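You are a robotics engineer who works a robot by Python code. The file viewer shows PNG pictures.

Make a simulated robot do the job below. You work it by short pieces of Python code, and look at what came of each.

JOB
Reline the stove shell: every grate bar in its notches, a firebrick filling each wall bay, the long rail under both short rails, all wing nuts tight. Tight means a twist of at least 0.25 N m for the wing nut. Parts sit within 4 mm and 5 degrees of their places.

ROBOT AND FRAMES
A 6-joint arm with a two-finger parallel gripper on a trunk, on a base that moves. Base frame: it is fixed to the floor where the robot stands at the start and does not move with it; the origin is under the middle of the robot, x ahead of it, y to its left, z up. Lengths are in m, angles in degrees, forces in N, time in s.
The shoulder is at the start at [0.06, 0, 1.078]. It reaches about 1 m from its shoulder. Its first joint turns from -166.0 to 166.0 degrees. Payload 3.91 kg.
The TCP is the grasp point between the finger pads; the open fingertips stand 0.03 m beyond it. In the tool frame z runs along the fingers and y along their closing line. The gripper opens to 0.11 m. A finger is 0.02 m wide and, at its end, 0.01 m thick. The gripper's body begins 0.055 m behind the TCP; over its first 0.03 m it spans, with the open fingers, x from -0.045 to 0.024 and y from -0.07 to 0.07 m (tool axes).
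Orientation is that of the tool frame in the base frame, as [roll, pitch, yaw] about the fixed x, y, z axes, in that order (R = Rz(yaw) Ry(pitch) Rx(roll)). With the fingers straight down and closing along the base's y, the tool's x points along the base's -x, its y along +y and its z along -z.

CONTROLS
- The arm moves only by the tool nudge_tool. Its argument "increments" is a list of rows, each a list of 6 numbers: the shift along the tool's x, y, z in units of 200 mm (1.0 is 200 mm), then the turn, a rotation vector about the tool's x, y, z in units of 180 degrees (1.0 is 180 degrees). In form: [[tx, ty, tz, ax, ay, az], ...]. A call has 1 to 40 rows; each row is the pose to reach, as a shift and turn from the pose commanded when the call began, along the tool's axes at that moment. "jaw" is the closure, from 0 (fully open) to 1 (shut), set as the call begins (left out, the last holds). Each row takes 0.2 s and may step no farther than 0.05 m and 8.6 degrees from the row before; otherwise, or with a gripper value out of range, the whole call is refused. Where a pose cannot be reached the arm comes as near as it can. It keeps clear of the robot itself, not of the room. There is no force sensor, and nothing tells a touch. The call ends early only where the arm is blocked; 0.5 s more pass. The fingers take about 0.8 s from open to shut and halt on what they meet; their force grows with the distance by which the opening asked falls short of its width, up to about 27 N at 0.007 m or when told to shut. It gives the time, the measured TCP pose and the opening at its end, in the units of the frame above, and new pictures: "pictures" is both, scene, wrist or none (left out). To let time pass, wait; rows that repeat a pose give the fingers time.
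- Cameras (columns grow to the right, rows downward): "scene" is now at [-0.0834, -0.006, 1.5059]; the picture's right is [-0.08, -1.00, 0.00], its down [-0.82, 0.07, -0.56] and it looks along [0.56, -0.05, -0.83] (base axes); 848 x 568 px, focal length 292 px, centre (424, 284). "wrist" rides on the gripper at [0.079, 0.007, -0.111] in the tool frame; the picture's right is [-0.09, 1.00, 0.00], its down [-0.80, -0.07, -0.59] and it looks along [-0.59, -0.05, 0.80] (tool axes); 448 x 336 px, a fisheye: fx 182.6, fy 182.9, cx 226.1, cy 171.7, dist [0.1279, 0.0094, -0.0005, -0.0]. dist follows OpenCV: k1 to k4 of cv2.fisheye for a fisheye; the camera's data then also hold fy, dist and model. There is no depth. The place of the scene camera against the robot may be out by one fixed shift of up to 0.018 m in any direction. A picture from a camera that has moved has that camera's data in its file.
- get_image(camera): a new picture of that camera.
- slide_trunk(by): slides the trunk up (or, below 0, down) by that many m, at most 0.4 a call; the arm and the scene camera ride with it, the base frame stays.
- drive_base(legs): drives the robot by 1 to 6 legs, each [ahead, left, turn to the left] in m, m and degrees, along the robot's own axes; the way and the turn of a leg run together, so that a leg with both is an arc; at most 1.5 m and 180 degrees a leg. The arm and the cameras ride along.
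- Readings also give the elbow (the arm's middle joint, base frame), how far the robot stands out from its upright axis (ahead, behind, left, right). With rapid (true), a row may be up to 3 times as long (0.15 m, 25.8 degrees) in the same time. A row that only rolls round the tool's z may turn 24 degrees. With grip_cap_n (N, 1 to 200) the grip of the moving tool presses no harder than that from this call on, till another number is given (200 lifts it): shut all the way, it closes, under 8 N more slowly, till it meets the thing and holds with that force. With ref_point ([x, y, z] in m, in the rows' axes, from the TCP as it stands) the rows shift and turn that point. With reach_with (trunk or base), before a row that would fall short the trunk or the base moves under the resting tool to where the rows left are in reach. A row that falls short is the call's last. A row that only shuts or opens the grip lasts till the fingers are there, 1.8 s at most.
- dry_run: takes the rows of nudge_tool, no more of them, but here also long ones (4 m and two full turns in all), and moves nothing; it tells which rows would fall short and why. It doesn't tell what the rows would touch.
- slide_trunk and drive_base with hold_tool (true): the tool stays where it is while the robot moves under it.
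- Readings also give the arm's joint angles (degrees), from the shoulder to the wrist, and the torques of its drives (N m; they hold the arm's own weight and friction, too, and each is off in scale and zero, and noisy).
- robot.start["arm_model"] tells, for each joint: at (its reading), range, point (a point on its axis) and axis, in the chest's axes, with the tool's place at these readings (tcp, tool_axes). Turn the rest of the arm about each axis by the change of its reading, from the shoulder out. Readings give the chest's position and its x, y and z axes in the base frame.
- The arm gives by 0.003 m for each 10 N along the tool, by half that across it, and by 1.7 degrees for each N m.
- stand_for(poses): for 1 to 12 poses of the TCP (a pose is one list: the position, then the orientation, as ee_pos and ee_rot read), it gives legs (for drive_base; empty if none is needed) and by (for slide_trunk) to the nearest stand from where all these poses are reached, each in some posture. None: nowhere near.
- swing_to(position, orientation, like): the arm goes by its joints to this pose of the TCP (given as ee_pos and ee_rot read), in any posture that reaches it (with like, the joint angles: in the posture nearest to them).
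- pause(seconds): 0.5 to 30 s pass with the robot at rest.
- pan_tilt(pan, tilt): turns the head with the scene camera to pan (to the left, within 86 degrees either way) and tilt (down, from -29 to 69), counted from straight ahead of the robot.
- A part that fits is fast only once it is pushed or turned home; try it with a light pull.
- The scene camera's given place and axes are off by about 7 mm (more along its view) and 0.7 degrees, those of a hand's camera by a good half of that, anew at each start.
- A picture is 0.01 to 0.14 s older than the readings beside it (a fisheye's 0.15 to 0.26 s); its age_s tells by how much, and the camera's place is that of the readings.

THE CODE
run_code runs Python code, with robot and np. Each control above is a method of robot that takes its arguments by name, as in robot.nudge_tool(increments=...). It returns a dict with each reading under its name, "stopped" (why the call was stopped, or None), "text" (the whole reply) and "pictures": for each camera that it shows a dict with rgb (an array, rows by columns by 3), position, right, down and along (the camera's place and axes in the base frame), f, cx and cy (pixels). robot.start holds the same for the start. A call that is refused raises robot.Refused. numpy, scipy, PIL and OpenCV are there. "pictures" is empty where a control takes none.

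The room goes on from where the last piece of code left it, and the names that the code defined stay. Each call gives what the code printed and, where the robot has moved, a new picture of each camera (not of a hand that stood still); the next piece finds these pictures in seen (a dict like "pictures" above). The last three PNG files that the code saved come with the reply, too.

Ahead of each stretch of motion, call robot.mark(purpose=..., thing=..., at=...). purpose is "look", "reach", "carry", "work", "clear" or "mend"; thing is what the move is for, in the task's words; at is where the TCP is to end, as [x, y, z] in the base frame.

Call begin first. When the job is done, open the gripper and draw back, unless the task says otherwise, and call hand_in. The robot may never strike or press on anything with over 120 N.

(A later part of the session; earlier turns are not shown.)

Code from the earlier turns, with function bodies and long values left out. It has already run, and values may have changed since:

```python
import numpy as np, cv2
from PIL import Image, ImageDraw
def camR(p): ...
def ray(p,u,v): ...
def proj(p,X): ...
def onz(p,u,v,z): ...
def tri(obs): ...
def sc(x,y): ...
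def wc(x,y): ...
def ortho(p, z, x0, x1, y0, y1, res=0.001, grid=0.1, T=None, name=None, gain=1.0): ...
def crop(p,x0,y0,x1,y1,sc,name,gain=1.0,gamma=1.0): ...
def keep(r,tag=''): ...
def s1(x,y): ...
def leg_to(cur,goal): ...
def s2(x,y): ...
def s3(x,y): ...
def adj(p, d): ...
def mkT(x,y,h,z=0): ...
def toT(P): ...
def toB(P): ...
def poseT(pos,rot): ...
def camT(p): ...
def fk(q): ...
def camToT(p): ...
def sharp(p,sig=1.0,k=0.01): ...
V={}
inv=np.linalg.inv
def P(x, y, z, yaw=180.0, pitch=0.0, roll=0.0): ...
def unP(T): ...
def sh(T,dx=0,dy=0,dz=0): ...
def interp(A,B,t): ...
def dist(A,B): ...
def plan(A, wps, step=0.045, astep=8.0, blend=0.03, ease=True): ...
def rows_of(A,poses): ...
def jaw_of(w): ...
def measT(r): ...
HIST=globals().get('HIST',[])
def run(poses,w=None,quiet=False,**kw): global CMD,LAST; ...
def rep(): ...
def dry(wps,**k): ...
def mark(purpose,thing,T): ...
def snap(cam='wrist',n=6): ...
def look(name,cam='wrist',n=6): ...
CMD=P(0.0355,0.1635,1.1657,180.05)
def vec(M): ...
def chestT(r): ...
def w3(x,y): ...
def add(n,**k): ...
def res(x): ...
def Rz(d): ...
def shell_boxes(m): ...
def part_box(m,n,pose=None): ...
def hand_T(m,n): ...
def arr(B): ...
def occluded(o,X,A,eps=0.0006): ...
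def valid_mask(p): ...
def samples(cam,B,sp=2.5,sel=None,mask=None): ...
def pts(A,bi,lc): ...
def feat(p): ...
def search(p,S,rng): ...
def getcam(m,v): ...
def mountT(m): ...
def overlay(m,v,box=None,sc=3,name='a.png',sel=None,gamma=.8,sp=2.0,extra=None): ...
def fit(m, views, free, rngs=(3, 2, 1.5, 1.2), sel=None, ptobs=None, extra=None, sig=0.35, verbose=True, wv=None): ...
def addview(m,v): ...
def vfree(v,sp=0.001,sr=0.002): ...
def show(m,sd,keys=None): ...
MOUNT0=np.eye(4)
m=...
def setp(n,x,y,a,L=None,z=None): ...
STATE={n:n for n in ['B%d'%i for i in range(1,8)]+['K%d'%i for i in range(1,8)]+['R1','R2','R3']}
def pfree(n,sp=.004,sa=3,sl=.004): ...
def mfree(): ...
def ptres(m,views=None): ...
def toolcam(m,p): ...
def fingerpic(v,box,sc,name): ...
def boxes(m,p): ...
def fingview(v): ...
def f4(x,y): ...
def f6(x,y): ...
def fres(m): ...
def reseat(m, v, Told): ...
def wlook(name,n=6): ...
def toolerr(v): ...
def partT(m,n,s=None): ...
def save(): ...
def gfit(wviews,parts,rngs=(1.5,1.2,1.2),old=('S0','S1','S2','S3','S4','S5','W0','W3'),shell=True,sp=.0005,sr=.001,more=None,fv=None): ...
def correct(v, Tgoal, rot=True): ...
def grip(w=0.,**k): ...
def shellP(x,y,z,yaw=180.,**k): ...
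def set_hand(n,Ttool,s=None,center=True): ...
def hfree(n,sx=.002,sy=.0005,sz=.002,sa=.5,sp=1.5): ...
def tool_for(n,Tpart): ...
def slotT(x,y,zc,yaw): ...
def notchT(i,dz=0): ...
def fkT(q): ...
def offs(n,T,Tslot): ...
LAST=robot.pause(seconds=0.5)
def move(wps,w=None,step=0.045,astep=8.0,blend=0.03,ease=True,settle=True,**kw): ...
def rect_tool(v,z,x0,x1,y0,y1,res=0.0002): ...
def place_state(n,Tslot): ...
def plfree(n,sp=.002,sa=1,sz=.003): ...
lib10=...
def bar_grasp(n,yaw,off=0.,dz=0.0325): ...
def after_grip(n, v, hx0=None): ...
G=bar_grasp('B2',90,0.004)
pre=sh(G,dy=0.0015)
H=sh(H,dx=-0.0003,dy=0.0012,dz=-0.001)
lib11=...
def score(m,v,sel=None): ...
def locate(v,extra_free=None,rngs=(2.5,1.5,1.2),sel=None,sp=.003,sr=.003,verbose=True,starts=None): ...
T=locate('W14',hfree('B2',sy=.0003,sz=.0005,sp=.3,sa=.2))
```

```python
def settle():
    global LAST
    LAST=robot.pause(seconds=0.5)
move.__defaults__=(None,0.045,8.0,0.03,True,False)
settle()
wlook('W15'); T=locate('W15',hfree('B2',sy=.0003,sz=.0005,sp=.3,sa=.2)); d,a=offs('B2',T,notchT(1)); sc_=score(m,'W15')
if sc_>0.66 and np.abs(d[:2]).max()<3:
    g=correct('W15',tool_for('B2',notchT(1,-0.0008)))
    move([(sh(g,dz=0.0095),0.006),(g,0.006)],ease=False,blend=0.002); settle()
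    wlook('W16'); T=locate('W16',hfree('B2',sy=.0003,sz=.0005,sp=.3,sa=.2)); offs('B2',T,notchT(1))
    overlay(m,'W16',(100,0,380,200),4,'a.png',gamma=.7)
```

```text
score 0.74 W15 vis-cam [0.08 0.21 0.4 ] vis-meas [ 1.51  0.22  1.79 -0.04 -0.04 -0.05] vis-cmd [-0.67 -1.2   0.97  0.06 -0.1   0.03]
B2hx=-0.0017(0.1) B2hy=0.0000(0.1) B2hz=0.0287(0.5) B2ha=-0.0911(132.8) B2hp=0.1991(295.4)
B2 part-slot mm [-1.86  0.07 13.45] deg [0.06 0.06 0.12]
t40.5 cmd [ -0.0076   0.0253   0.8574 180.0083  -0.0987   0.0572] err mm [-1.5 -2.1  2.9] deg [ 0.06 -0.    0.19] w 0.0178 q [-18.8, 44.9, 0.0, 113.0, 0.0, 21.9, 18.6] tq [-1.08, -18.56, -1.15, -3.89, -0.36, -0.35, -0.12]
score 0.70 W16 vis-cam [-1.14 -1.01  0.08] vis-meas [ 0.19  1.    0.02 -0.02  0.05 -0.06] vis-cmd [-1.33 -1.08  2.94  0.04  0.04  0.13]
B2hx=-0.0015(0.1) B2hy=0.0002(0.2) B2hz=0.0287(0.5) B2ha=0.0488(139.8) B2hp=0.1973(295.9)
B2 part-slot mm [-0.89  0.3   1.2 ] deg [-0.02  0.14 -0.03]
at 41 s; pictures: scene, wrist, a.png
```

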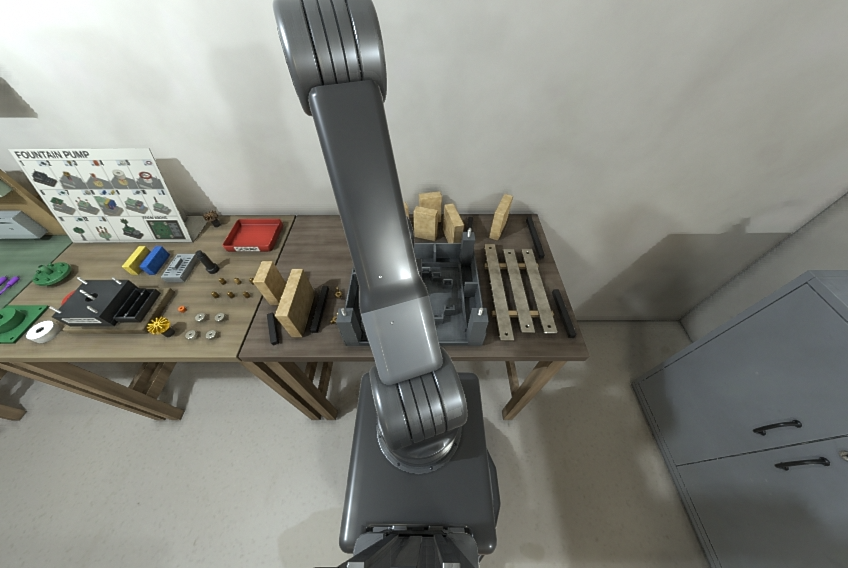

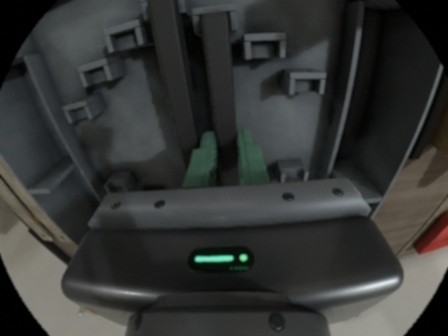

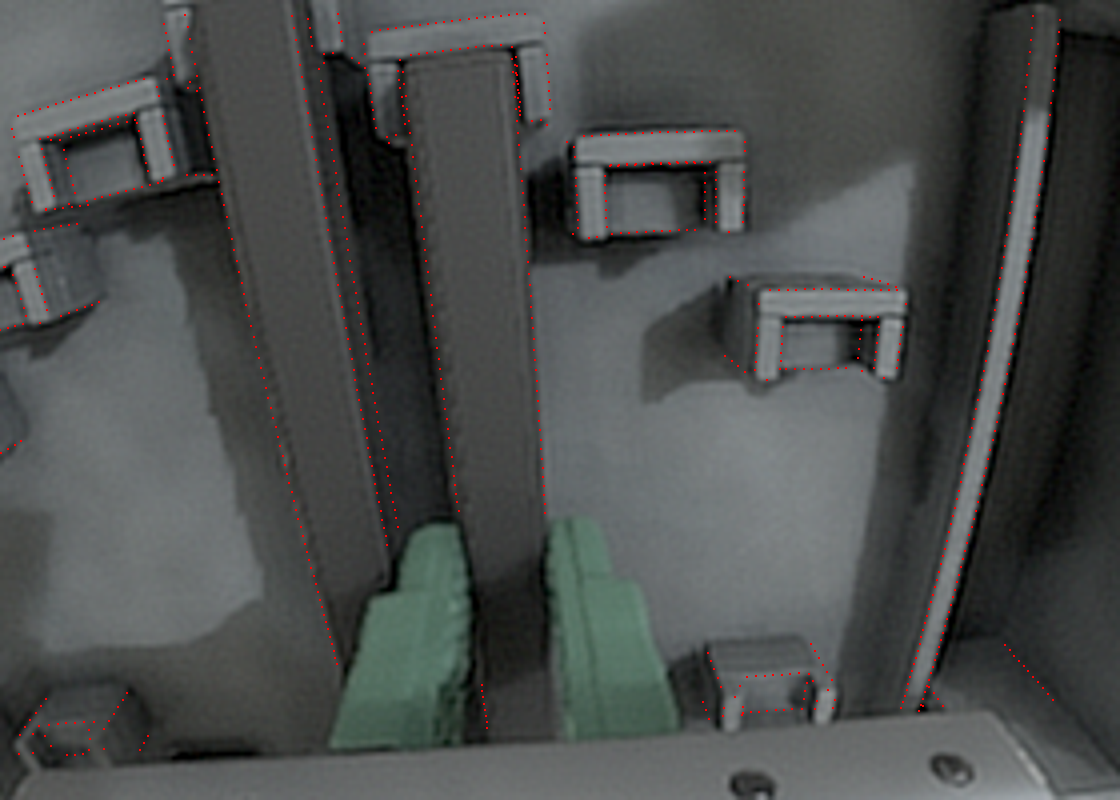

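```python
m['sh']=0.0217
mark('clear','grate bar',sh(CMD,dz=0.11))
grip(0.0235); place_state('B2',notchT(1))
lib12=r'''
def brick_grasp(n,yaw,off=0.,depth=0.038,s=None):
    s=s or STATE[n]; a=m[s+'a']; a=a+180*np.round((yaw-a)/180)
    d=Rz(a)@[off,0,0]; return P(m[s+'x']+d[0],m[s+'y']+d[1],m['z0']+m.get(s+'z',0)+m['kH']-depth+0.03,a)
'''
open('lib11.py','w').write(lib12); exec(lib12)
G=brick_grasp('K1',180); print(unP(G))
move([(sh(CMD,dz=0.03),0.025)],ease=False)
mark('reach','firebrick',G)
move([sh(CMD,dz=0.12),P(-0.04,0.22,1.02),(sh(G,dz=0.075,dy=0.001),0.04)],w=0.06,blend=0.05); settle()
wlook('W17'); T=locate('W17',{**pfree('K1',.002,1,.001),**plfree('B2')})
overlay(m,'W17',(0,0,448,200),3,'a.png',gamma=.7)
```

```text
t41.8 cmd [ -0.0076   0.0253   0.8574 180.0083  -0.0987   0.0572] err mm [-2.4 -0.8  0.6] deg [0.06 0.1  0.19] w 0.024 q [-18.9, 45.2, 0.0, 113.0, 0.0, 21.8, 18.6] tq [0.0, -20.14, -1.28, -3.45, -0.45, -0.1, -0.02]
[ -0.0548   0.3095   0.9053 180.2316  -0.      -0.    ]
t43.3 cmd [ -0.0076   0.0253   0.8874 180.0083  -0.0987   0.0572] err mm [ 0.3  0.2 -0.3] deg [0.06 0.1  0.19] w 0.024 q [-19.1, 40.5, 0.0, 112.6, 0.0, 26.9, 18.9] tq [-0.35, -18.74, -1.35, -3.65, -0.59, -0.28, 0.03]
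t46.4 cmd [ -0.0548   0.3105   0.9803 180.2316  -0.      -0.    ] err mm [ 1.   0.5 -0.6] deg [-0.   -0.   -0.03] w 0.0598 q [-55.2, 36.3, 0.0, 93.4, 0.0, 50.3, 55.0] tq [0.01, -21.19, -1.36, -7.36, -0.78, -0.15, -0.08]
score 0.63 W17 vis-cam [-0.33 -0.09 -1.37] vis-meas [ 2.18  0.16  0.24  0.05 -0.04 -0.13] vis-cmd [ 3.19  0.65 -0.37 -0.05 -0.04 -0.16]
K1x=-0.0551(0.2) K1y=0.3098(0.2) K1a=0.1262(202.8) K1L=0.1504(0.4) B2px=-0.0081(0.5) B2py=0.0245(1.2) B2pa=-180.4768(335.0) B2pz=0.0226(1.1)
at 47 s; pictures: scene, wrist, a.png
```

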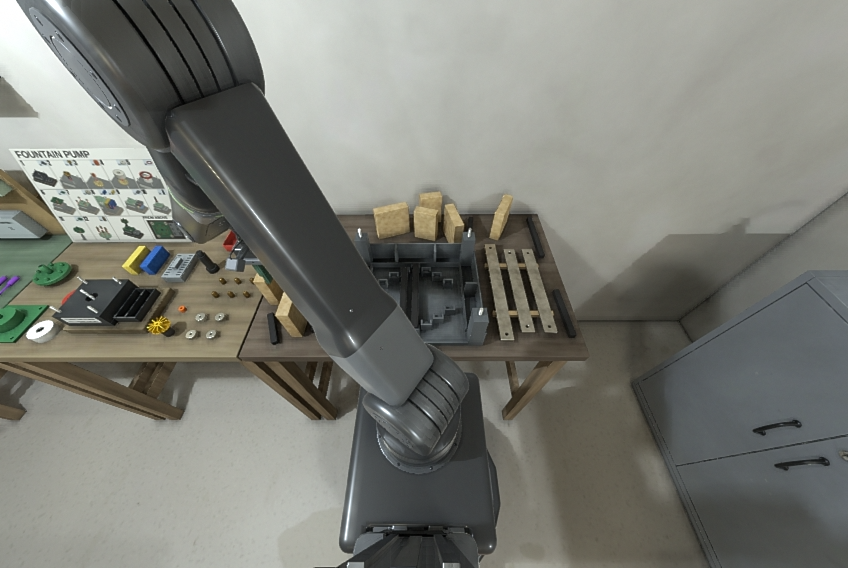

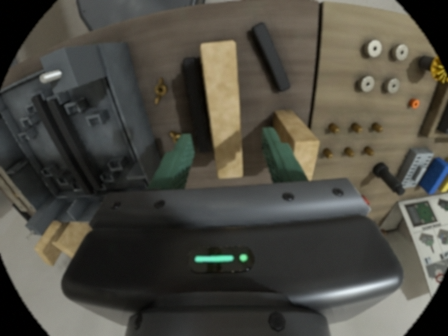

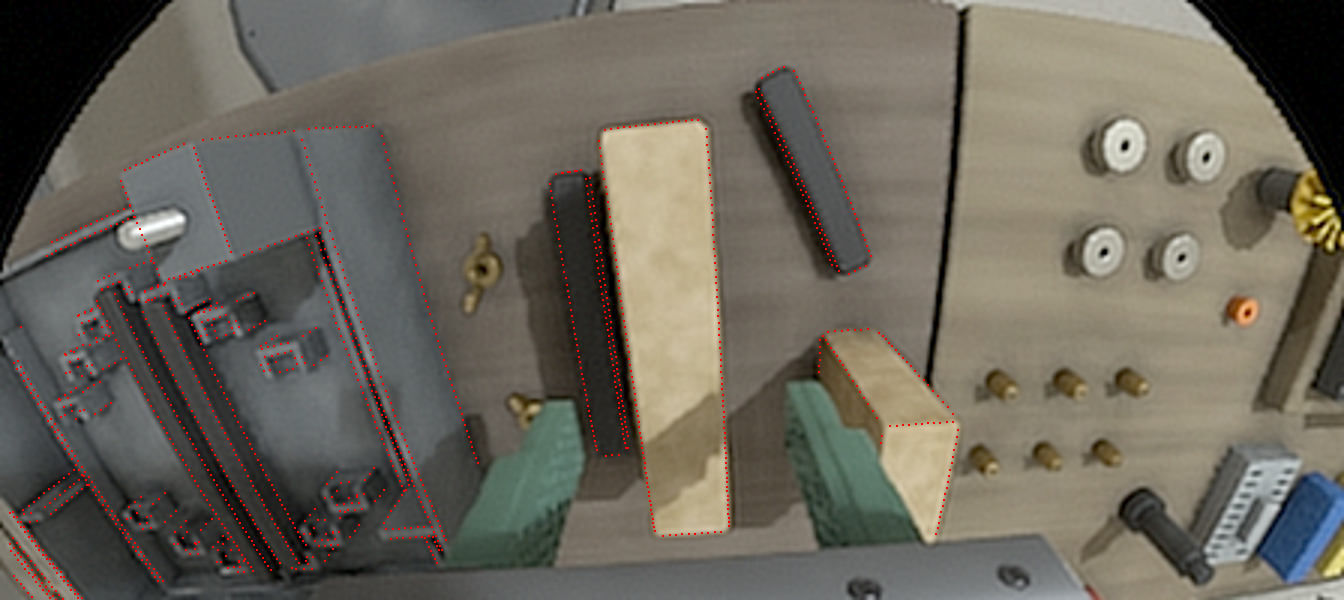

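```python
G=brick_grasp('K1',180)
move([(correct('W17',G,rot=False),0.03)])
grip(0)
STATE.pop('K1'); wlook('W18'); T=locate('W18'); set_hand('K1',T); V['W18']['parts']=dict(STATE); print(vec(hand_T(m,'K1')))
sd=fit(m,['W18'],hfree('K1',sy=.0005),rngs=(3,2,1.5),sel=lambda s:s=='K1',verbose=False); show(m,sd)
G0=CMD.copy(); D=sh(G0,dx=0.21)
mark('carry','firebrick',D)
move([(sh(G0,dz=0.025),0.015),sh(D,dz=0.025),(sh(D,dz=0.001),0.010)],blend=0.02); settle()
wlook('W19'); T=locate('W19',hfree('K1',sy=.0005)); print(vec(T@hand_T(m,'K1')),m['z0']+m['kH']/2)
overlay(m,'W19',(0,0,448,200),3,'a.png',gamma=.7)
```

```text
t48.1 cmd [ -0.0583   0.3091   0.9057 180.1262  -0.      -0.    ] err mm [ 0.3  3.  -1.6] deg [-0.1  -0.    0.07] w 0.0598 q [-55.6, 44.4, 0.0, 96.0, 0.0, 39.6, 55.3] tq [-0.57, -23.17, -0.95, -5.94, -0.71, -0.24, 0.08]
t49.1 cmd [ -0.0583   0.3091   0.9057 180.1262  -0.      -0.    ] err mm [ 0.2  2.8 -2. ] deg [-0.4   0.1   0.07] w 0.0319 q [-55.7, 44.5, 0.0, 95.9, -0.2, 39.9, 55.6] tq [-1.26, -22.78, -1.21, -7.05, -0.43, -0.28, -0.02]
score 0.62 W18 vis-cam [ 1.76 -0.63  0.86] vis-meas [ 2.   -2.08  1.64  0.26 -0.22 -0.09] vis-cmd [ 2.23  0.75 -0.34 -0.14 -0.13 -0.02]
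[ -0.86   0.    47.2  180.     0.    -0.2 ]
K1hx=0.0001(0.8) K1hy=0.0002(0.2) K1hz=0.0449(0.8) K1ha=0.0526(173.5) K1hp=0.6034(863.7)
t51.5 cmd [  0.1517   0.3091   0.9067 180.1262  -0.      -0.    ] err mm [ 0.6 -2.8  0.5] deg [-0.3   0.2   0.07] w 0.0319 q [-38.8, 58.0, 0.0, 64.3, -0.1, 57.9, 38.7] tq [-0.48, -35.97, -1.07, -11.48, -1.6, -0.16, 0.03]
score 0.69 W19 vis-cam [ 0.44 -0.02  2.37] vis-meas [ 0.64  0.06  2.49  0.48 -0.1  -0.04] vis-cmd [ 1.19 -2.85  2.51  0.18  0.1   0.03]
K1hx=0.0001(1.0) K1hy=0.0002(0.2) K1hz=0.0456(1.0) K1ha=0.2235(237.5) K1hp=0.6048(990.8)
[152.69 306.55 863.56   1.11  -0.28 179.93] 0.8581329908742557
at 52 s; pictures: scene, wrist, a.png
```

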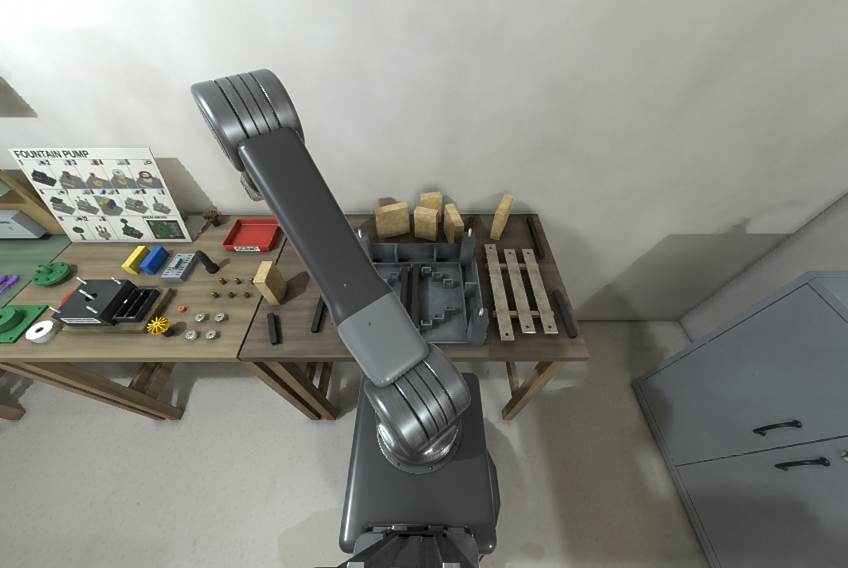

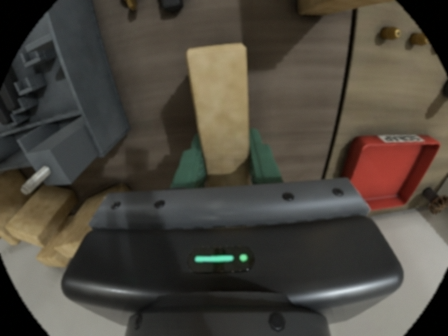

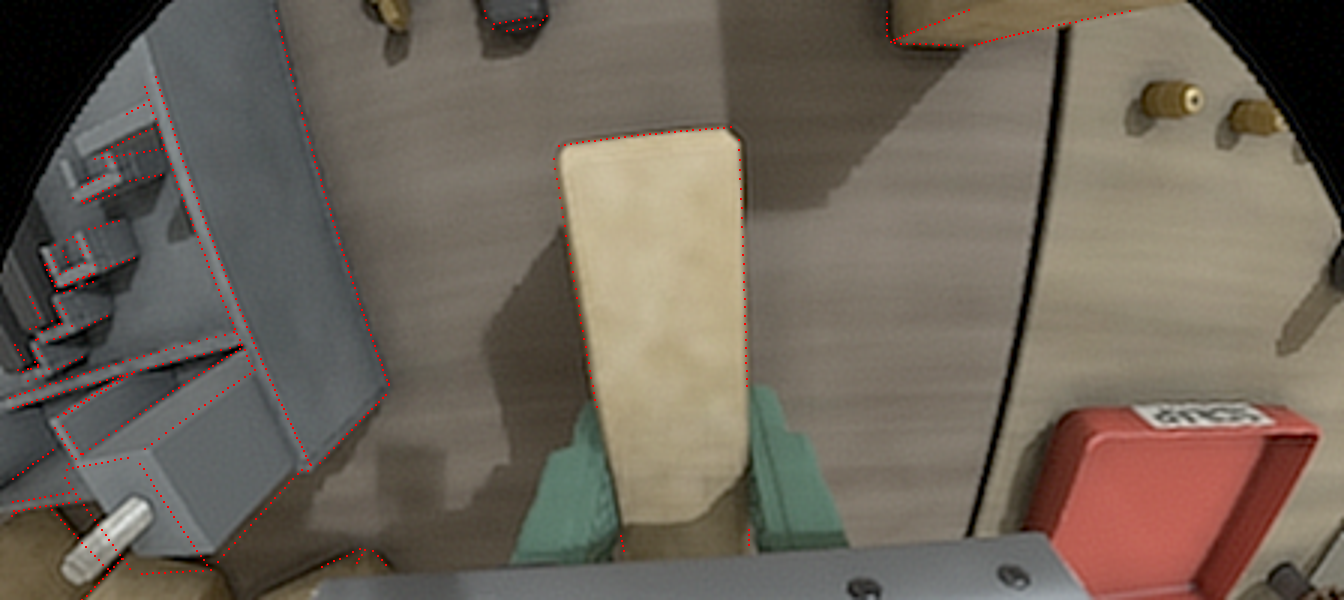

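```python
move(sh(CMD,dz=-0.0045),step=0.004,ease=False)
mark('clear','firebrick',sh(CMD,dz=0.06))
grip(0.05)
m['K1tx'],m['K1ty'],m['K1ta'],m['K1tz']=0.1527,0.3066,0.1,0.; STATE['K1']='K1t'
G=bar_grasp('B3',180,0.0,dz=0.0315); print(unP(G))
mark('reach','grate bar',G)
pre=sh(G,dx=-0.002,dy=-0.0005)
move([(sh(CMD,dz=0.065),0.035),sh(pre,dz=0.15),(sh(pre,dz=0.05),0.04)],blend=0.04); settle()
wlook('W20'); T=locate('W20',{**pfree('B3',.002,1,.001)})
overlay(m,'W20',(0,0,448,200),3,'a.png',gamma=.7)
```

```text
t52.6 cmd [  0.1517   0.3091   0.9022 180.1262  -0.      -0.    ] err mm [ 1.2 -1.4  1.7] deg [-0.3   0.1   0.07] w 0.0319 q [-38.9, 58.3, 0.0, 64.2, -0.2, 57.7, 38.8] tq [0.08, -32.47, -1.4, -10.53, -1.13, -0.19, -0.13]
t53.5 cmd [  0.1517   0.3091   0.9022 180.1262  -0.      -0.    ] err mm [ 0.4 -2.1  1.1] deg [0.1  0.   0.07] w 0.0502 q [-38.8, 58.4, 0.0, 64.3, 0.3, 57.2, 38.5] tq [-0.23, -28.98, -1.28, -8.18, -0.88, -0.25, 0.02]
[ -0.041    0.2639   0.8345 179.6693  -0.       0.    ]
t56.0 cmd [ -0.043    0.2634   0.8845 179.6693  -0.       0.    ] err mm [ 1.4 -4.   1.5] deg [-0.1   0.2   0.03] w 0.0502 q [-49.9, 45.1, 0.0, 100.4, 0.1, 34.5, 50.1] tq [-0.15, -21.74, -1.44, -5.25, -0.67, -0.22, 0.04]
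score 0.64 W20 vis-cam [1.57 0.56 0.33] vis-meas [ 1.87 -0.08  0.2  -0.01 -0.13 -0.13] vis-cmd [ 2.77 -4.04  1.54 -0.01  0.07 -0.1 ]
B3x=-0.0409(0.2) B3y=0.2637(0.2) B3a=-0.3756(196.9) B3L=0.1529(0.4)
at 56 s; pictures: scene, wrist, a.png
```

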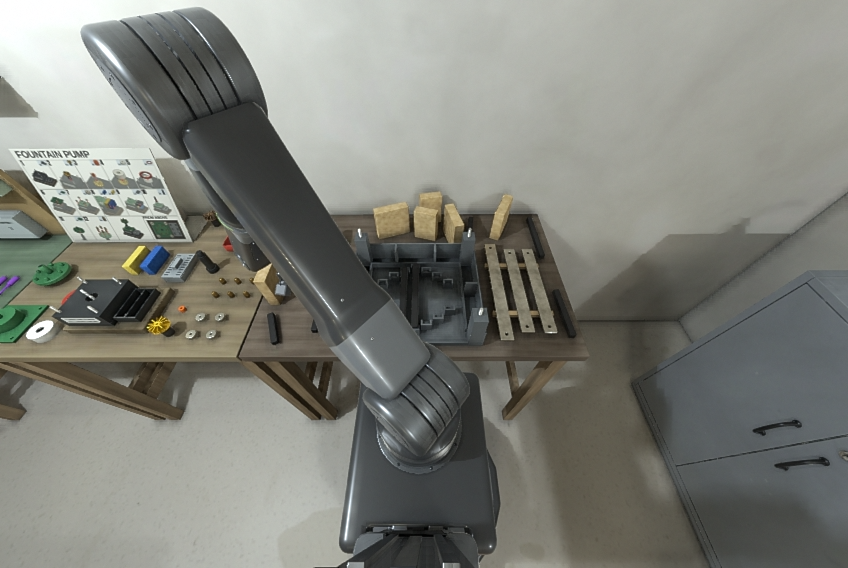

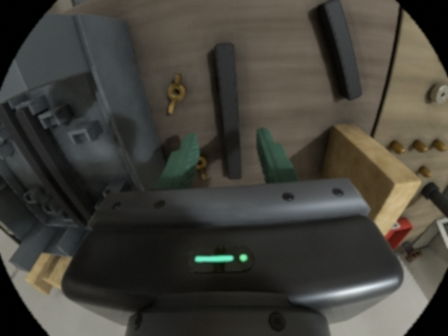

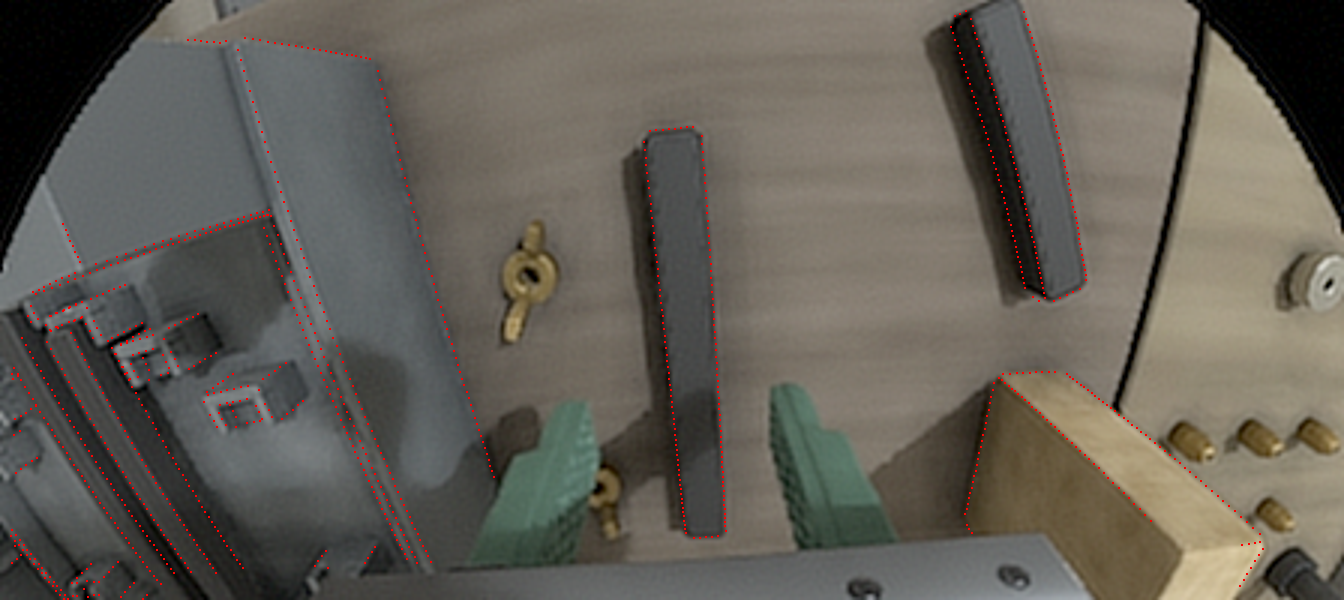

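```python
lib13=r'''
NV=globals().get('NV',[20])
def nv():
    NV[0]+=1; return 'W%d'%NV[0]
def lastv(): return 'W%d'%NV[0]
def bar_down_grip(n,yaw,off=0.,w=0.034):
    G=bar_grasp(n,yaw,off,dz=0.0330); move([(correct(lastv(),G,rot=False),0.022)],w=w); grip(0); after_grip(n,nv())
def bar_hover(n,i,via):
    m[n+'hy']=0.; m[n+'ha']=0.
    H=sh(tool_for(n,notchT(i,0.0125)),dx=0.0005,dy=0.0005,dz=-0.001)
    mark('carry','grate bar',tool_for(n,notchT(i)))
    move([(sh(CMD,dz=0.02),0.02),sh(CMD,dz=0.17)]+via+[sh(H,dz=0.07),(H,0.025)],blend=0.05); settle()
    v=nv(); wlook(v); T=locate(v,hfree(n,sy=.0003,sz=.0005,sp=.3,sa=.2)); d,a=offs(n,T,notchT(i))
    return score(m,v)>0.62 and np.abs(d[:2]).max()<4 and d[2]>9
def bar_lower(n,i):
    g=correct(lastv(),tool_for(n,notchT(i,-0.0005)))
    move([(sh(g,dz=0.009),0.005),(g,0.006)],ease=False,blend=0.002); settle()
    v=nv(); wlook(v); T=locate(v,hfree(n,sy=.0003,sz=.0005,sp=.3,sa=.2)); return offs(n,T,notchT(i))
'''
open('lib12.py','w').write(lib13); exec(lib13)
bar_down_grip('B3',180)
assert abs(LAST['grip_width']-0.0177)<0.001
if bar_hover('B3',2,[P(-0.015,0.09,1.0)]): bar_lower('B3',2)
overlay(m,lastv(),(100,0,380,200),3,'a.png',gamma=.7); save()
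```

```text
t57.8 cmd [ -0.0437   0.2677   0.8344 179.6244  -0.       0.    ] err mm [ 2.4 -2.3  2. ] deg [-0.1   0.2   0.08] w 0.0339 q [-50.3, 52.1, 0.0, 99.4, 0.1, 28.5, 50.5] tq [-0.85, -23.63, -1.18, -4.41, -0.6, -0.04, 0.04]
t58.6 cmd [ -0.0437   0.2677   0.8344 179.6244  -0.       0.    ] err mm [ 1.1 -3.   1.2] deg [-0.1   0.3   0.08] w 0.0179 q [-50.4, 52.0, 0.0, 99.5, 0.1, 28.6, 50.5] tq [0.02, -23.38, -1.11, -4.78, -0.48, -0.2, -0.06]
score 0.56 W21 vis-cam [ 1.31 -0.42  0.59] vis-meas [ 2.38 -0.11  1.15  0.07 -0.17 -0.12] vis-cmd [ 3.48 -3.12  2.34 -0.02  0.14 -0.04]
from map [  0.64   0.    26.86 180.    -0.     0.21]
B3hx=0.0007(0.1) B3hy=0.0002(0.1) B3ha=0.0701(152.8)
t61.5 cmd [ -0.0053   0.0576   0.87   180.1246   0.1349   0.    ] err mm [-0.1  0.9  1.6] deg [-0.1   0.36 -0.02] w 0.0179 q [-23.5, 43.7, 0.0, 111.0, 0.5, 25.5, 22.8] tq [0.21, -21.9, -1.18, -3.93, -0.73, -0.14, -0.04]
score 0.66 W22 vis-cam [-0.52  0.21  0.95] vis-meas [ 0.89 -0.05 -0.17  0.16 -0.15  0.03] vis-cmd [0.78 0.86 1.38 0.06 0.22 0.  ]
B3hx=0.0012(0.1) B3hy=0.0000(0.1) B3hz=0.0268(0.5) B3ha=0.0554(150.2) B3hp=-0.1200(297.9)
B3 part-slot mm [ 0.71  1.4  12.97] deg [ 0.06  0.23 -0.05]
t63.1 cmd [ -0.0061   0.0562   0.8565 180.1765  -0.0973   0.0571] err mm [ 0.2 -1.   1.6] deg [ 0.16  0.1  -0.08] w 0.0179 q [-23.2, 45.6, 0.0, 111.4, 0.2, 22.9, 22.8] tq [0.57, -20.59, -1.14, -3.91, -0.58, 0.03, -0.13]
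score 0.67 W23 vis-cam [0.36 0.61 0.18] vis-meas [ 0.38  0.52  0.59  0.02 -0.02 -0.03] vis-cmd [ 0.73 -0.51  2.2   0.18  0.08 -0.11]
B3hx=0.0012(0.1) B3hy=0.0002(0.2) B3hz=0.0267(0.5) B3ha=0.1537(160.5) B3hp=-0.1207(297.9)
B3 part-slot mm [-0.06 -1.14  0.34] deg [ 0.12 -0.14 -0.21]
at 64 s; pictures: scene, wrist, a.png
```

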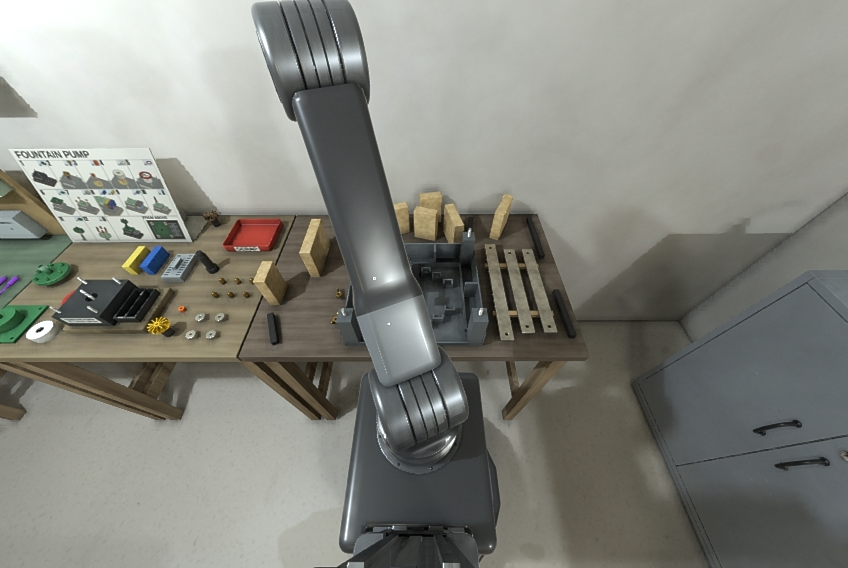

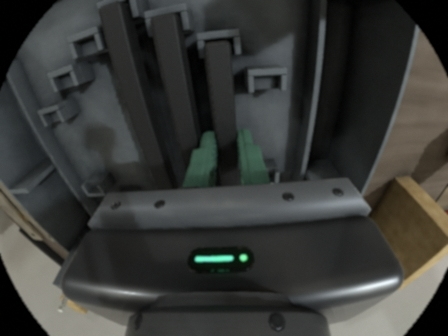

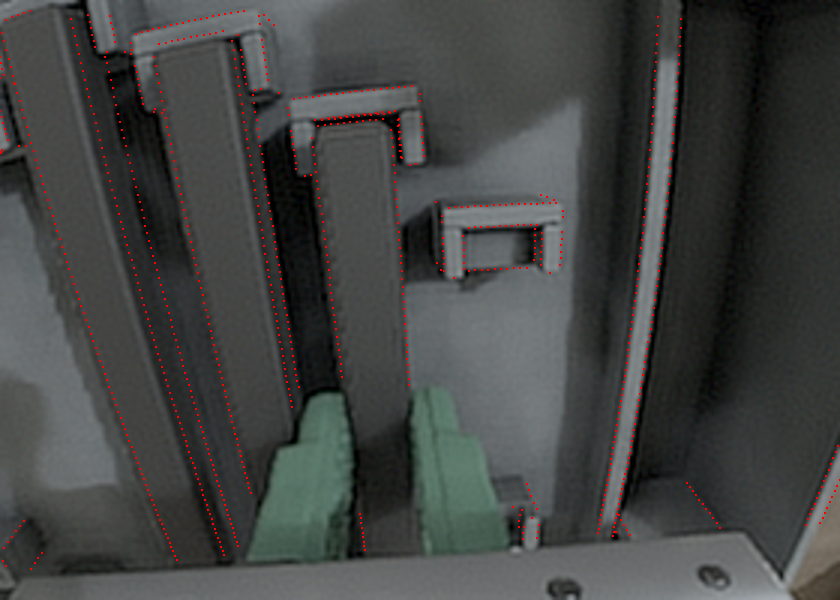

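```python
def bar_release(n,i):
    mark('clear','grate bar',sh(CMD,dz=0.11)); grip(0.0238,quiet=True); place_state(n,notchT(i))
def bar_goto(n,yaw,via,h=0.05,off=0.,fitfree=None):
    G=bar_grasp(n,yaw,off,dz=0.033); mark('reach','grate bar',G)
    move([(sh(CMD,dz=0.03),0.03),sh(CMD,dz=0.15)]+via+[sh(G,dz=0.17),(sh(G,dz=h),0.04)],blend=0.05); settle()
    v=nv(); wlook(v); f=pfree(n,.002,1,.001); f.update(fitfree or {}); locate(v,f); return v
bar_release('B3',2)
v=bar_goto('B4',204,[])
overlay(m,v,(0,0,448,200),3,'a.png',gamma=.7)
```

```text
t68.9 cmd [ -0.1065   0.3799   0.886  203.9547  -0.      -0.    ] err mm [2.  0.6 0.9] deg [-0.08  0.18 -0.05] w 0.0236 q [-64.7, 48.4, 0.0, 91.4, 0.3, 40.2, 40.6] tq [0.12, -24.32, -1.27, -6.03, -0.79, -0.13, -0.01]
score 0.67 W24 vis-cam [ 1.95 -0.67  1.11] vis-meas [ 2.35 -1.    1.3   0.23 -0.13 -0.1 ] vis-cmd [ 3.16 -0.33  2.04  0.14  0.06 -0.16]
B4x=-0.1069(0.3) B4y=0.3798(0.3) B4a=23.9619(288.8) B4L=0.0983(0.4)
at 69 s; pictures: scene, wrist, a.png
```

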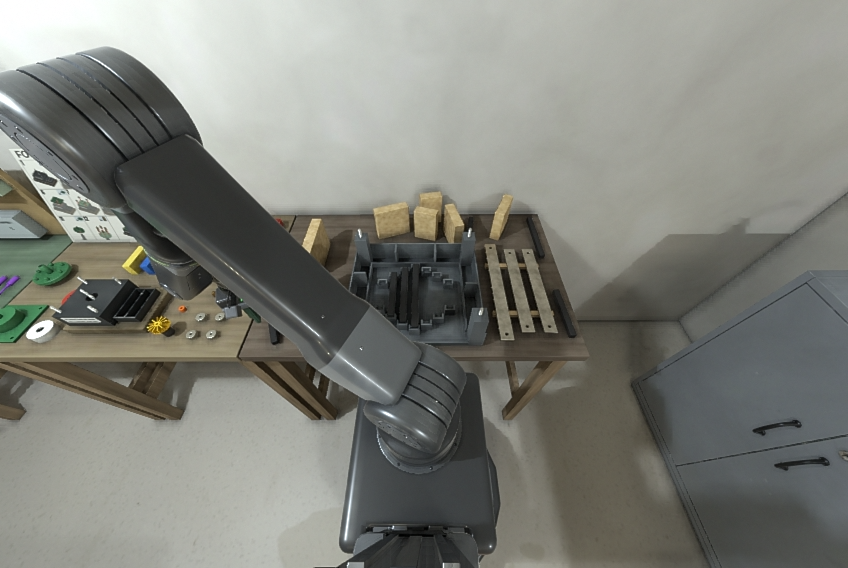

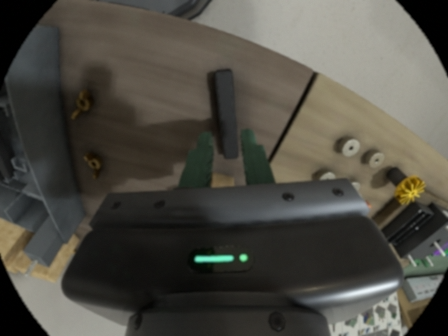

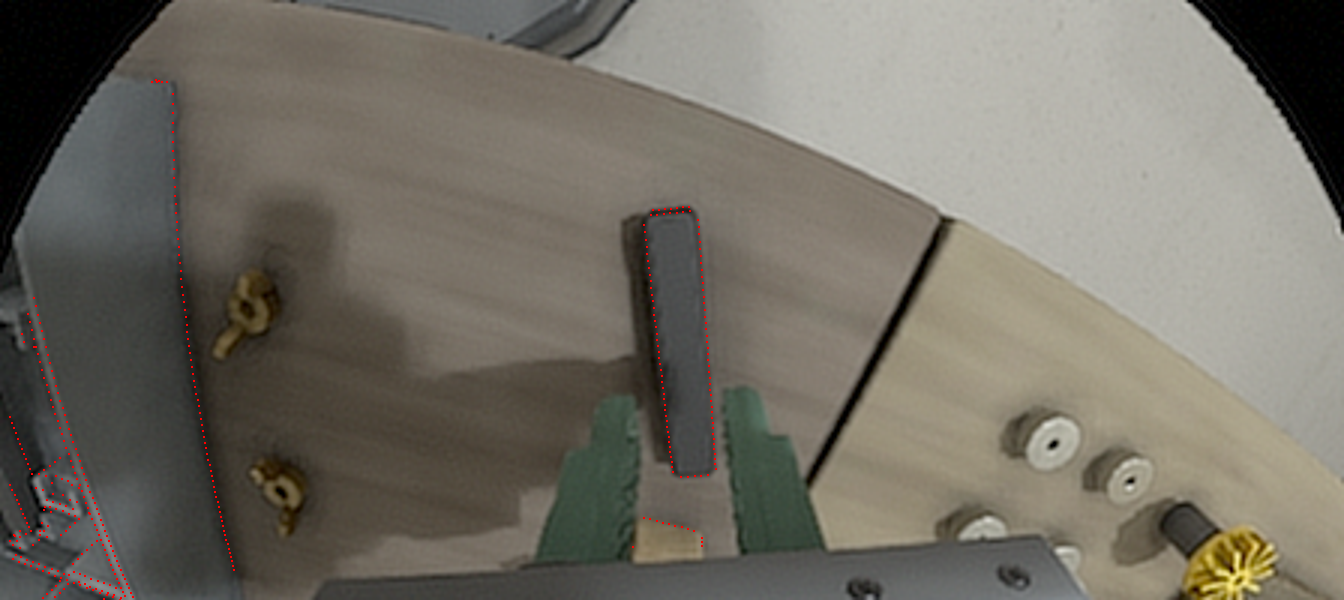

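```python
bar_down_grip('B4',204)
assert abs(LAST['grip_width']-0.0177)<0.001
if bar_hover('B4',3,[P(-0.02,0.12,1.0)]): bar_lower('B4',3)
overlay(m,lastv(),(100,0,380,200),3,'a.png',gamma=.7); save()
```

```text
t70.7 cmd [ -0.1101   0.3801   0.8339 203.9619  -0.       0.    ] err mm [-0.8  0.2  0.2] deg [-0.08  0.18 -0.06] w 0.0338 q [-65.3, 54.4, 0.0, 91.7, 0.3, 33.9, 41.1] tq [-0.46, -24.13, -1.39, -4.86, -0.67, -0.2, 0.04]
t71.5 cmd [ -0.1101   0.3801   0.8339 203.9619  -0.       0.    ] err mm [-0.8  0.2  0.4] deg [-0.12  0.27 -0.06] w 0.0176 q [-65.3, 54.4, 0.0, 91.7, 0.3, 34.0, 41.1] tq [0.05, -24.84, -1.35, -5.58, -0.61, -0.11, 0.01]
score 0.62 W25 vis-cam [-2.46  2.16 -0.2 ] vis-meas [-1.36  1.63  0.91  0.03 -0.09 -0.01] vis-cmd [-2.15  1.8   1.29 -0.09  0.18 -0.07]
from map [ -4.08   0.    25.3  180.    -0.     0.32]
B4hx=-0.0044(0.1) B4hy=0.0002(0.1) B4ha=0.0850(164.1)
t75.1 cmd [ -0.0105   0.0906   0.8684 180.1246   0.2017   0.    ] err mm [-1.8 -0.4  2.4] deg [-0.1   0.2  -0.32] w 0.0176 q [-28.3, 43.9, 0.0, 110.6, 0.3, 25.8, 28.1] tq [-0.21, -21.56, -0.9, -4.77, -0.61, -0.08, 0.06]
score 0.66 W26 vis-cam [ 0.63  0.53 -0.34] vis-meas [ 1.57 -0.32 -0.32  0.12  0.02  0.01] vis-cmd [-0.25 -0.73  2.37 -0.08  0.12 -0.31]
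B4hx=-0.0045(0.2) B4hy=0.0001(0.1) B4hz=0.0253(0.5) B4ha=-0.0235(170.4) B4hp=-0.2068(293.7)
B4 part-slot mm [ 0.28 -0.19 13.81] deg [-0.08  0.12 -0.29]
t76.5 cmd [ -0.0108   0.0907   0.8541 180.4101   0.0828  -0.0748] err mm [-0.4 -0.8  5.3] deg [ 0.03 -0.68 -0.01] w 0.0179 q [-28.3, 45.6, 0.0, 111.0, -0.5, 22.8, 28.4] tq [-0.41, -18.36, -1.48, -2.14, -0.18, 0.52, 0.0]
score 0.66 W27 vis-cam [-0.28 -0.5  -0.26] vis-meas [ 1.87 -0.47  0.02 -0.08  0.01 -0.12] vis-cmd [ 1.45 -1.27  5.33 -0.05 -0.67 -0.13]
B4hx=-0.0053(0.2) B4hy=0.0003(0.1) B4hz=0.0253(0.5) B4ha=0.1190(168.1) B4hp=-0.2111(294.4)
B4 part-slot mm [ 2.8  -0.34  2.57] deg [ 0.03 -0.8   0.04]
at 77 s; pictures: scene, wrist, a.png
```

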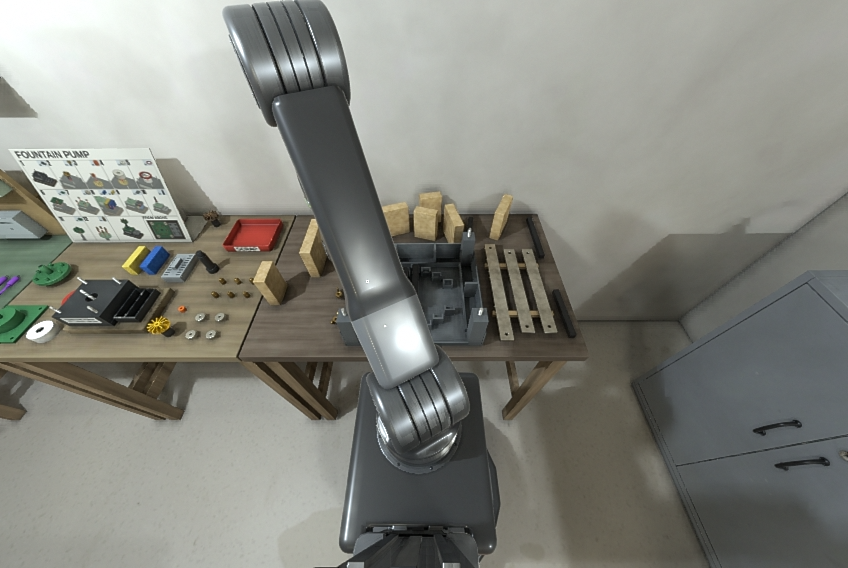

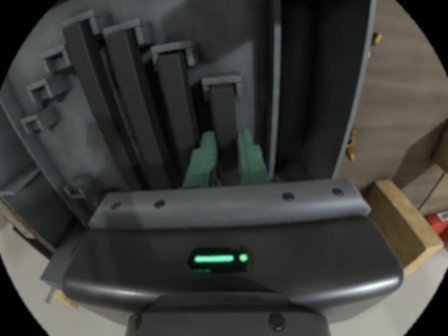

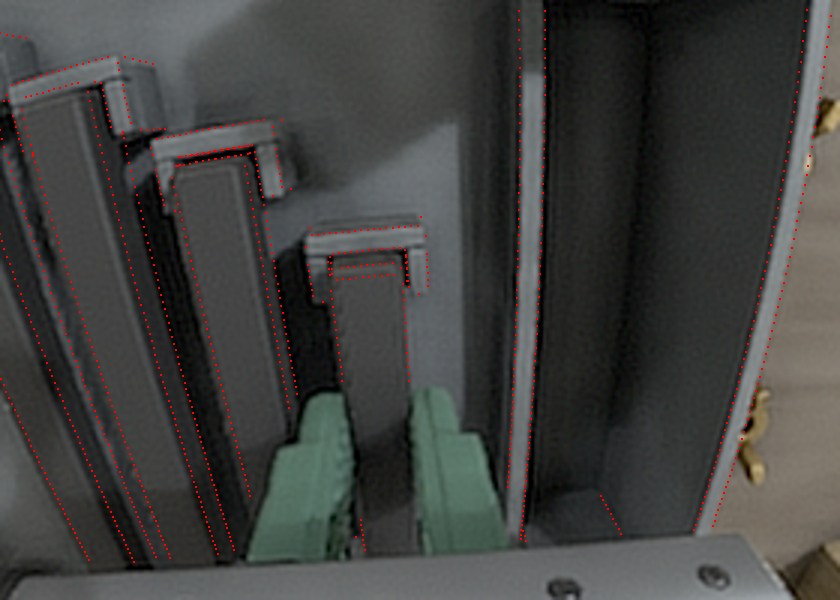

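```python
ims=[]
for v in('W25','W26','W27'):
    im,xs,ys=rect_tool(v,0.0185,-0.04,0.065,-0.03,0.03,0.00013); ims.append(np.clip(im*(1.3 if v=='W25' else 2.2),0,255).astype(np.uint8))
im=Image.fromarray(np.concatenate(ims,1)); d=ImageDraw.Draw(im,'RGBA')
for x in(0.04,0.045,0.05): d.line([(0,(0.065-x)/0.00013),(im.width,(0.065-x)/0.00013)],fill=(0,255,255,90))
im.save('a.png')
```

```text
at 77 s; pictures: a.png
```

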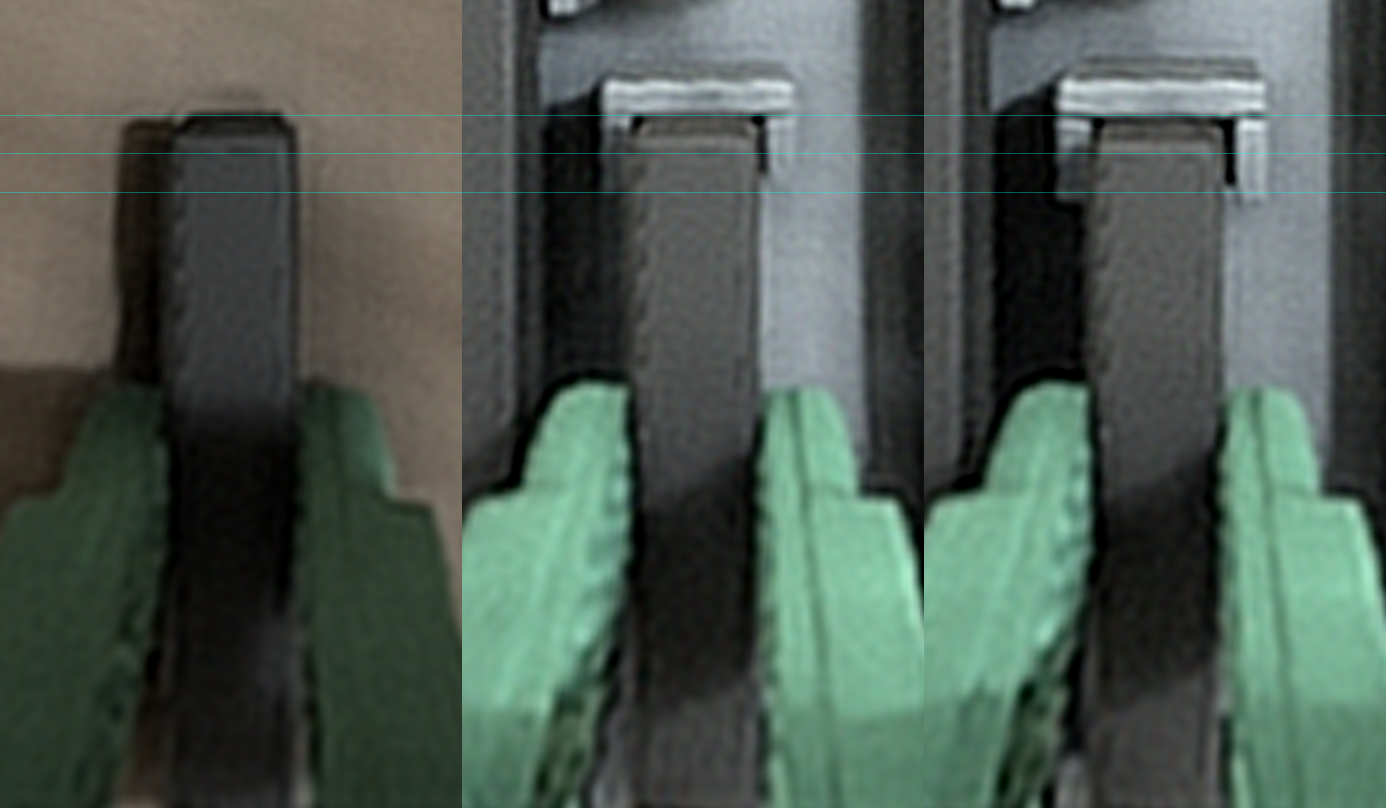

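```python
ims=[]
for v in('W25','W26','W27'):
    im,xs,ys=rect_tool(v,0.0185,-0.04,0.065,-0.015,0.015,0.0001); g=im.mean(2)
    for xa,xb in((0.03,0.044),(0.018,0.03),(-0.03,-0.02)):
        pr=g[(xs>xa)&(xs<xb)].mean(0); print(v,xa,np.round(pr[(ys>-0.0105)&(ys<-0.0055)][::4]).astype(int),np.round(pr[(ys>0.0055)&(ys<0.0105)][::4]).astype(int))
    pr=g[:,np.abs(ys)<0.005].mean(1); k=(xs>0.043)&(xs<0.052); print(v,'end',np.round(pr[k][::4]).astype(int))
print(xs[k][::4])
for h in HIST[-6:]: print(h['r']['time'],fkT(h['r']['joint angles'])[:3,3],measT(h['r'])[:3,3])
```

```text
W25 0.03 [10 10 12 16 20 23 26 31 35 37 38 41 45] [47 49 53 56 52 42 34 36 47 59 66 65 61]
W25 0.018 [ 2  2  6 13 19 23 26 28 32 35 37 39 41] [44 46 49 51 49 42 36 38 46 56 61 60 57]
W25 -0.03 [ 6  7 10 14 18 19 18 15 13 11 11 12 13] [25 23 23 25 28 32 37 39 39 34 28 22 18]
W25 end [76 80 78 66 44 25 16 19 24 26 25 31 41 50 53 49 45 44 46 49 50 49 48]
W26 0.03 [17 17 19 22 25 28 30 32 34 35 35 37 40] [41 42 44 46 44 39 37 42 51 60 65 66 66]
W26 0.018 [13 13 15 18 20 22 25 28 32 34 35 36 38] [38 38 40 41 39 34 35 44 58 70 74 72 69]
W26 -0.03 [13 15 19 23 25 25 23 19 15 12 11 12 15] [22 22 23 25 27 29 31 33 34 37 41 45 50]
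W26 end [68 73 71 61 46 36 33 36 37 36 34 38 46 52 52 47 42 41 42 44 44 43 42]
W27 0.03 [11 11 14 18 21 24 27 31 35 36 36 38 40] [41 40 41 44 44 42 40 40 44 47 47 48 52]
W27 0.018 [ 3  2  6 12 17 22 26 29 32 34 35 36 37] [37 37 39 41 40 35 33 38 49 60 66 65 62]
W27 -0.03 [ 1  4 10 17 22 23 23 21 18 16 15 16 17] [26 24 24 25 28 33 37 40 42 43 43 44 45]
W27 end [72 75 76 72 58 39 24 22 30 37 37 33 33 38 47 52 52 48 43 40 41 43 43]
[0.052  0.0516 0.0512 0.0508 0.0504 0.05   0.0496 0.0492 0.0488 0.0484 0.048  0.0476 0.0472 0.0468 0.0464 0.046  0.0456 0.0452 0.0448 0.0444 0.044  0.0436
 0.0432]
65.0 [-0.0071  0.0559  0.8589] [-0.0064  0.0564  0.8575]
68.9 [-0.1057  0.3785  0.8886] [-0.1045  0.3804  0.8869]
70.7 [-0.111   0.3788  0.8373] [-0.1109  0.3803  0.8341]
71.5 [-0.1112  0.3784  0.8373] [-0.1109  0.3803  0.8343]
75.1 [-0.0132  0.0888  0.8711] [-0.0123  0.0901  0.8708]
76.5 [-0.0115  0.0884  0.8598] [-0.0112  0.0899  0.8594]
at 77 s; pictures: none, as the robot has not moved
```

```python
lib14=r'''
def pred_tool(v,v0):
    # tool pose at picture v from the readings, with the offsets seen at picture v0
    T0=getcam(m,v0)['toolT']; est=[]
    for f in (lambda p:camT(p)@inv(MOUNT0),lambda p:p['meas'],lambda p:fkT(p['q'])):
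        A,B=f(V[v0]),f(V[v]); T=np.eye(4); T[:3,3]=B[:3,3]+T0[:3,3]-A[:3,3]; T[:3,:3]=T0[:3,:3]@A[:3,:3].T@B[:3,:3]; est.append(T)
    return interp(interp(est[0],est[1],.5),est[2],.4)
def fit_hand(n,v,free,scan=np.arange(-4,4.1,1)/1000):
    x0=m[n+'hx']; base={k:m[k] for k in free}; res=[]
    for d in scan:
        m.update(base); m[n+'hx']=x0+d
        fit(m,[v],free,rngs=(1.5,1.2),sel=lambda s:s==n,verbose=False)
        cam=getcam(m,v); S=samples(cam,boxes(m,cam),1.5,lambda s:s==n,valid_mask(V[v])); off,w=search(V[v],S,1.5); k=S['tg']!=0
        res.append(((w*np.exp(-.5*(off/.5)**2))[k].sum()/max(k.sum(),1),{k:m[k] for k in free}))
    print('hx scan',[(round(r[1][n+'hx']*1000,1),round(r[0],2)) for r in res])
    m.update(max(res,key=lambda r:r[0]-0.02*abs(r[1][n+'hx']-x0)*1000)[1])
def after_grip(n,v):
    v0='W%d'%(int(v[1:])-1); s_=STATE.pop(n); wlook(v); T=pred_tool(v,v0); reseat(m,v,T@mountT(m)); toolerr(v)
    set_hand(n,T,s_); V[v]['parts']=dict(STATE); print('from map',vec(hand_T(m,n)))
    fit_hand(n,v,{n+'hx':(None,.002),n+'hy':(0,.0003),n+'ha':(0,.2)}); print('from picture',vec(hand_T(m,n)))
    return T
'''
open('lib13.py','w').write(lib14); exec(lib14)
bar_release('B4',3)
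G=bar_grasp('B7',180,dz=0.033); mark('reach','grate bar',G)
move([(sh(CMD,dz=0.03),0.03),sh(CMD,dz=0.13),P(-0.02,-0.03,1.0)],blend=0.05); settle()
v=nv(); wlook(v); f={}
for n in('B1','B2','B3','B4'): f.update(plfree(n))
locate(v,f)
overlay(m,v,(60,0,400,200),4,'a.png',gamma=.7)
```

```text
t80.3 cmd [ -0.02  -0.03   1.   180.    -0.     0.  ] err mm [ 0.4 -0.6 -0.4] deg [-0.1  0.  -0.1] w 0.0238 q [-10.8, 23.0, 0.0, 111.6, -0.2, 45.3, 11.0] tq [-0.11, -14.64, -1.49, -6.51, -0.87, -0.21, -0.03]
score 0.68 W28 vis-cam [ 1.39  1.67 -0.66] vis-meas [ 0.92  1.64  0.62 -0.05  0.1  -0.01] vis-cmd [ 1.23  0.95  0.32 -0.15  0.   -0.11]
B1px=-0.0080(0.4) B1py=-0.0086(0.2) B1pa=-180.1625(209.3) B1pz=0.0207(2.7) B2px=-0.0082(0.4) B2py=0.0245(0.5) B2pa=-179.8489(227.8) B2pz=0.0222(2.6) B3px=-0.0059(0.3) B3py=0.0566(0.3) B3pa=-180.0120(225.9) B3pz=0.0220(1.0) B4px=-0.0064(0.4) B4py=0.0907(0.6) B4pa=-179.5417(389.5) B4pz=0.0192(1.4)
at 81 s; pictures: scene, wrist, a.png
```

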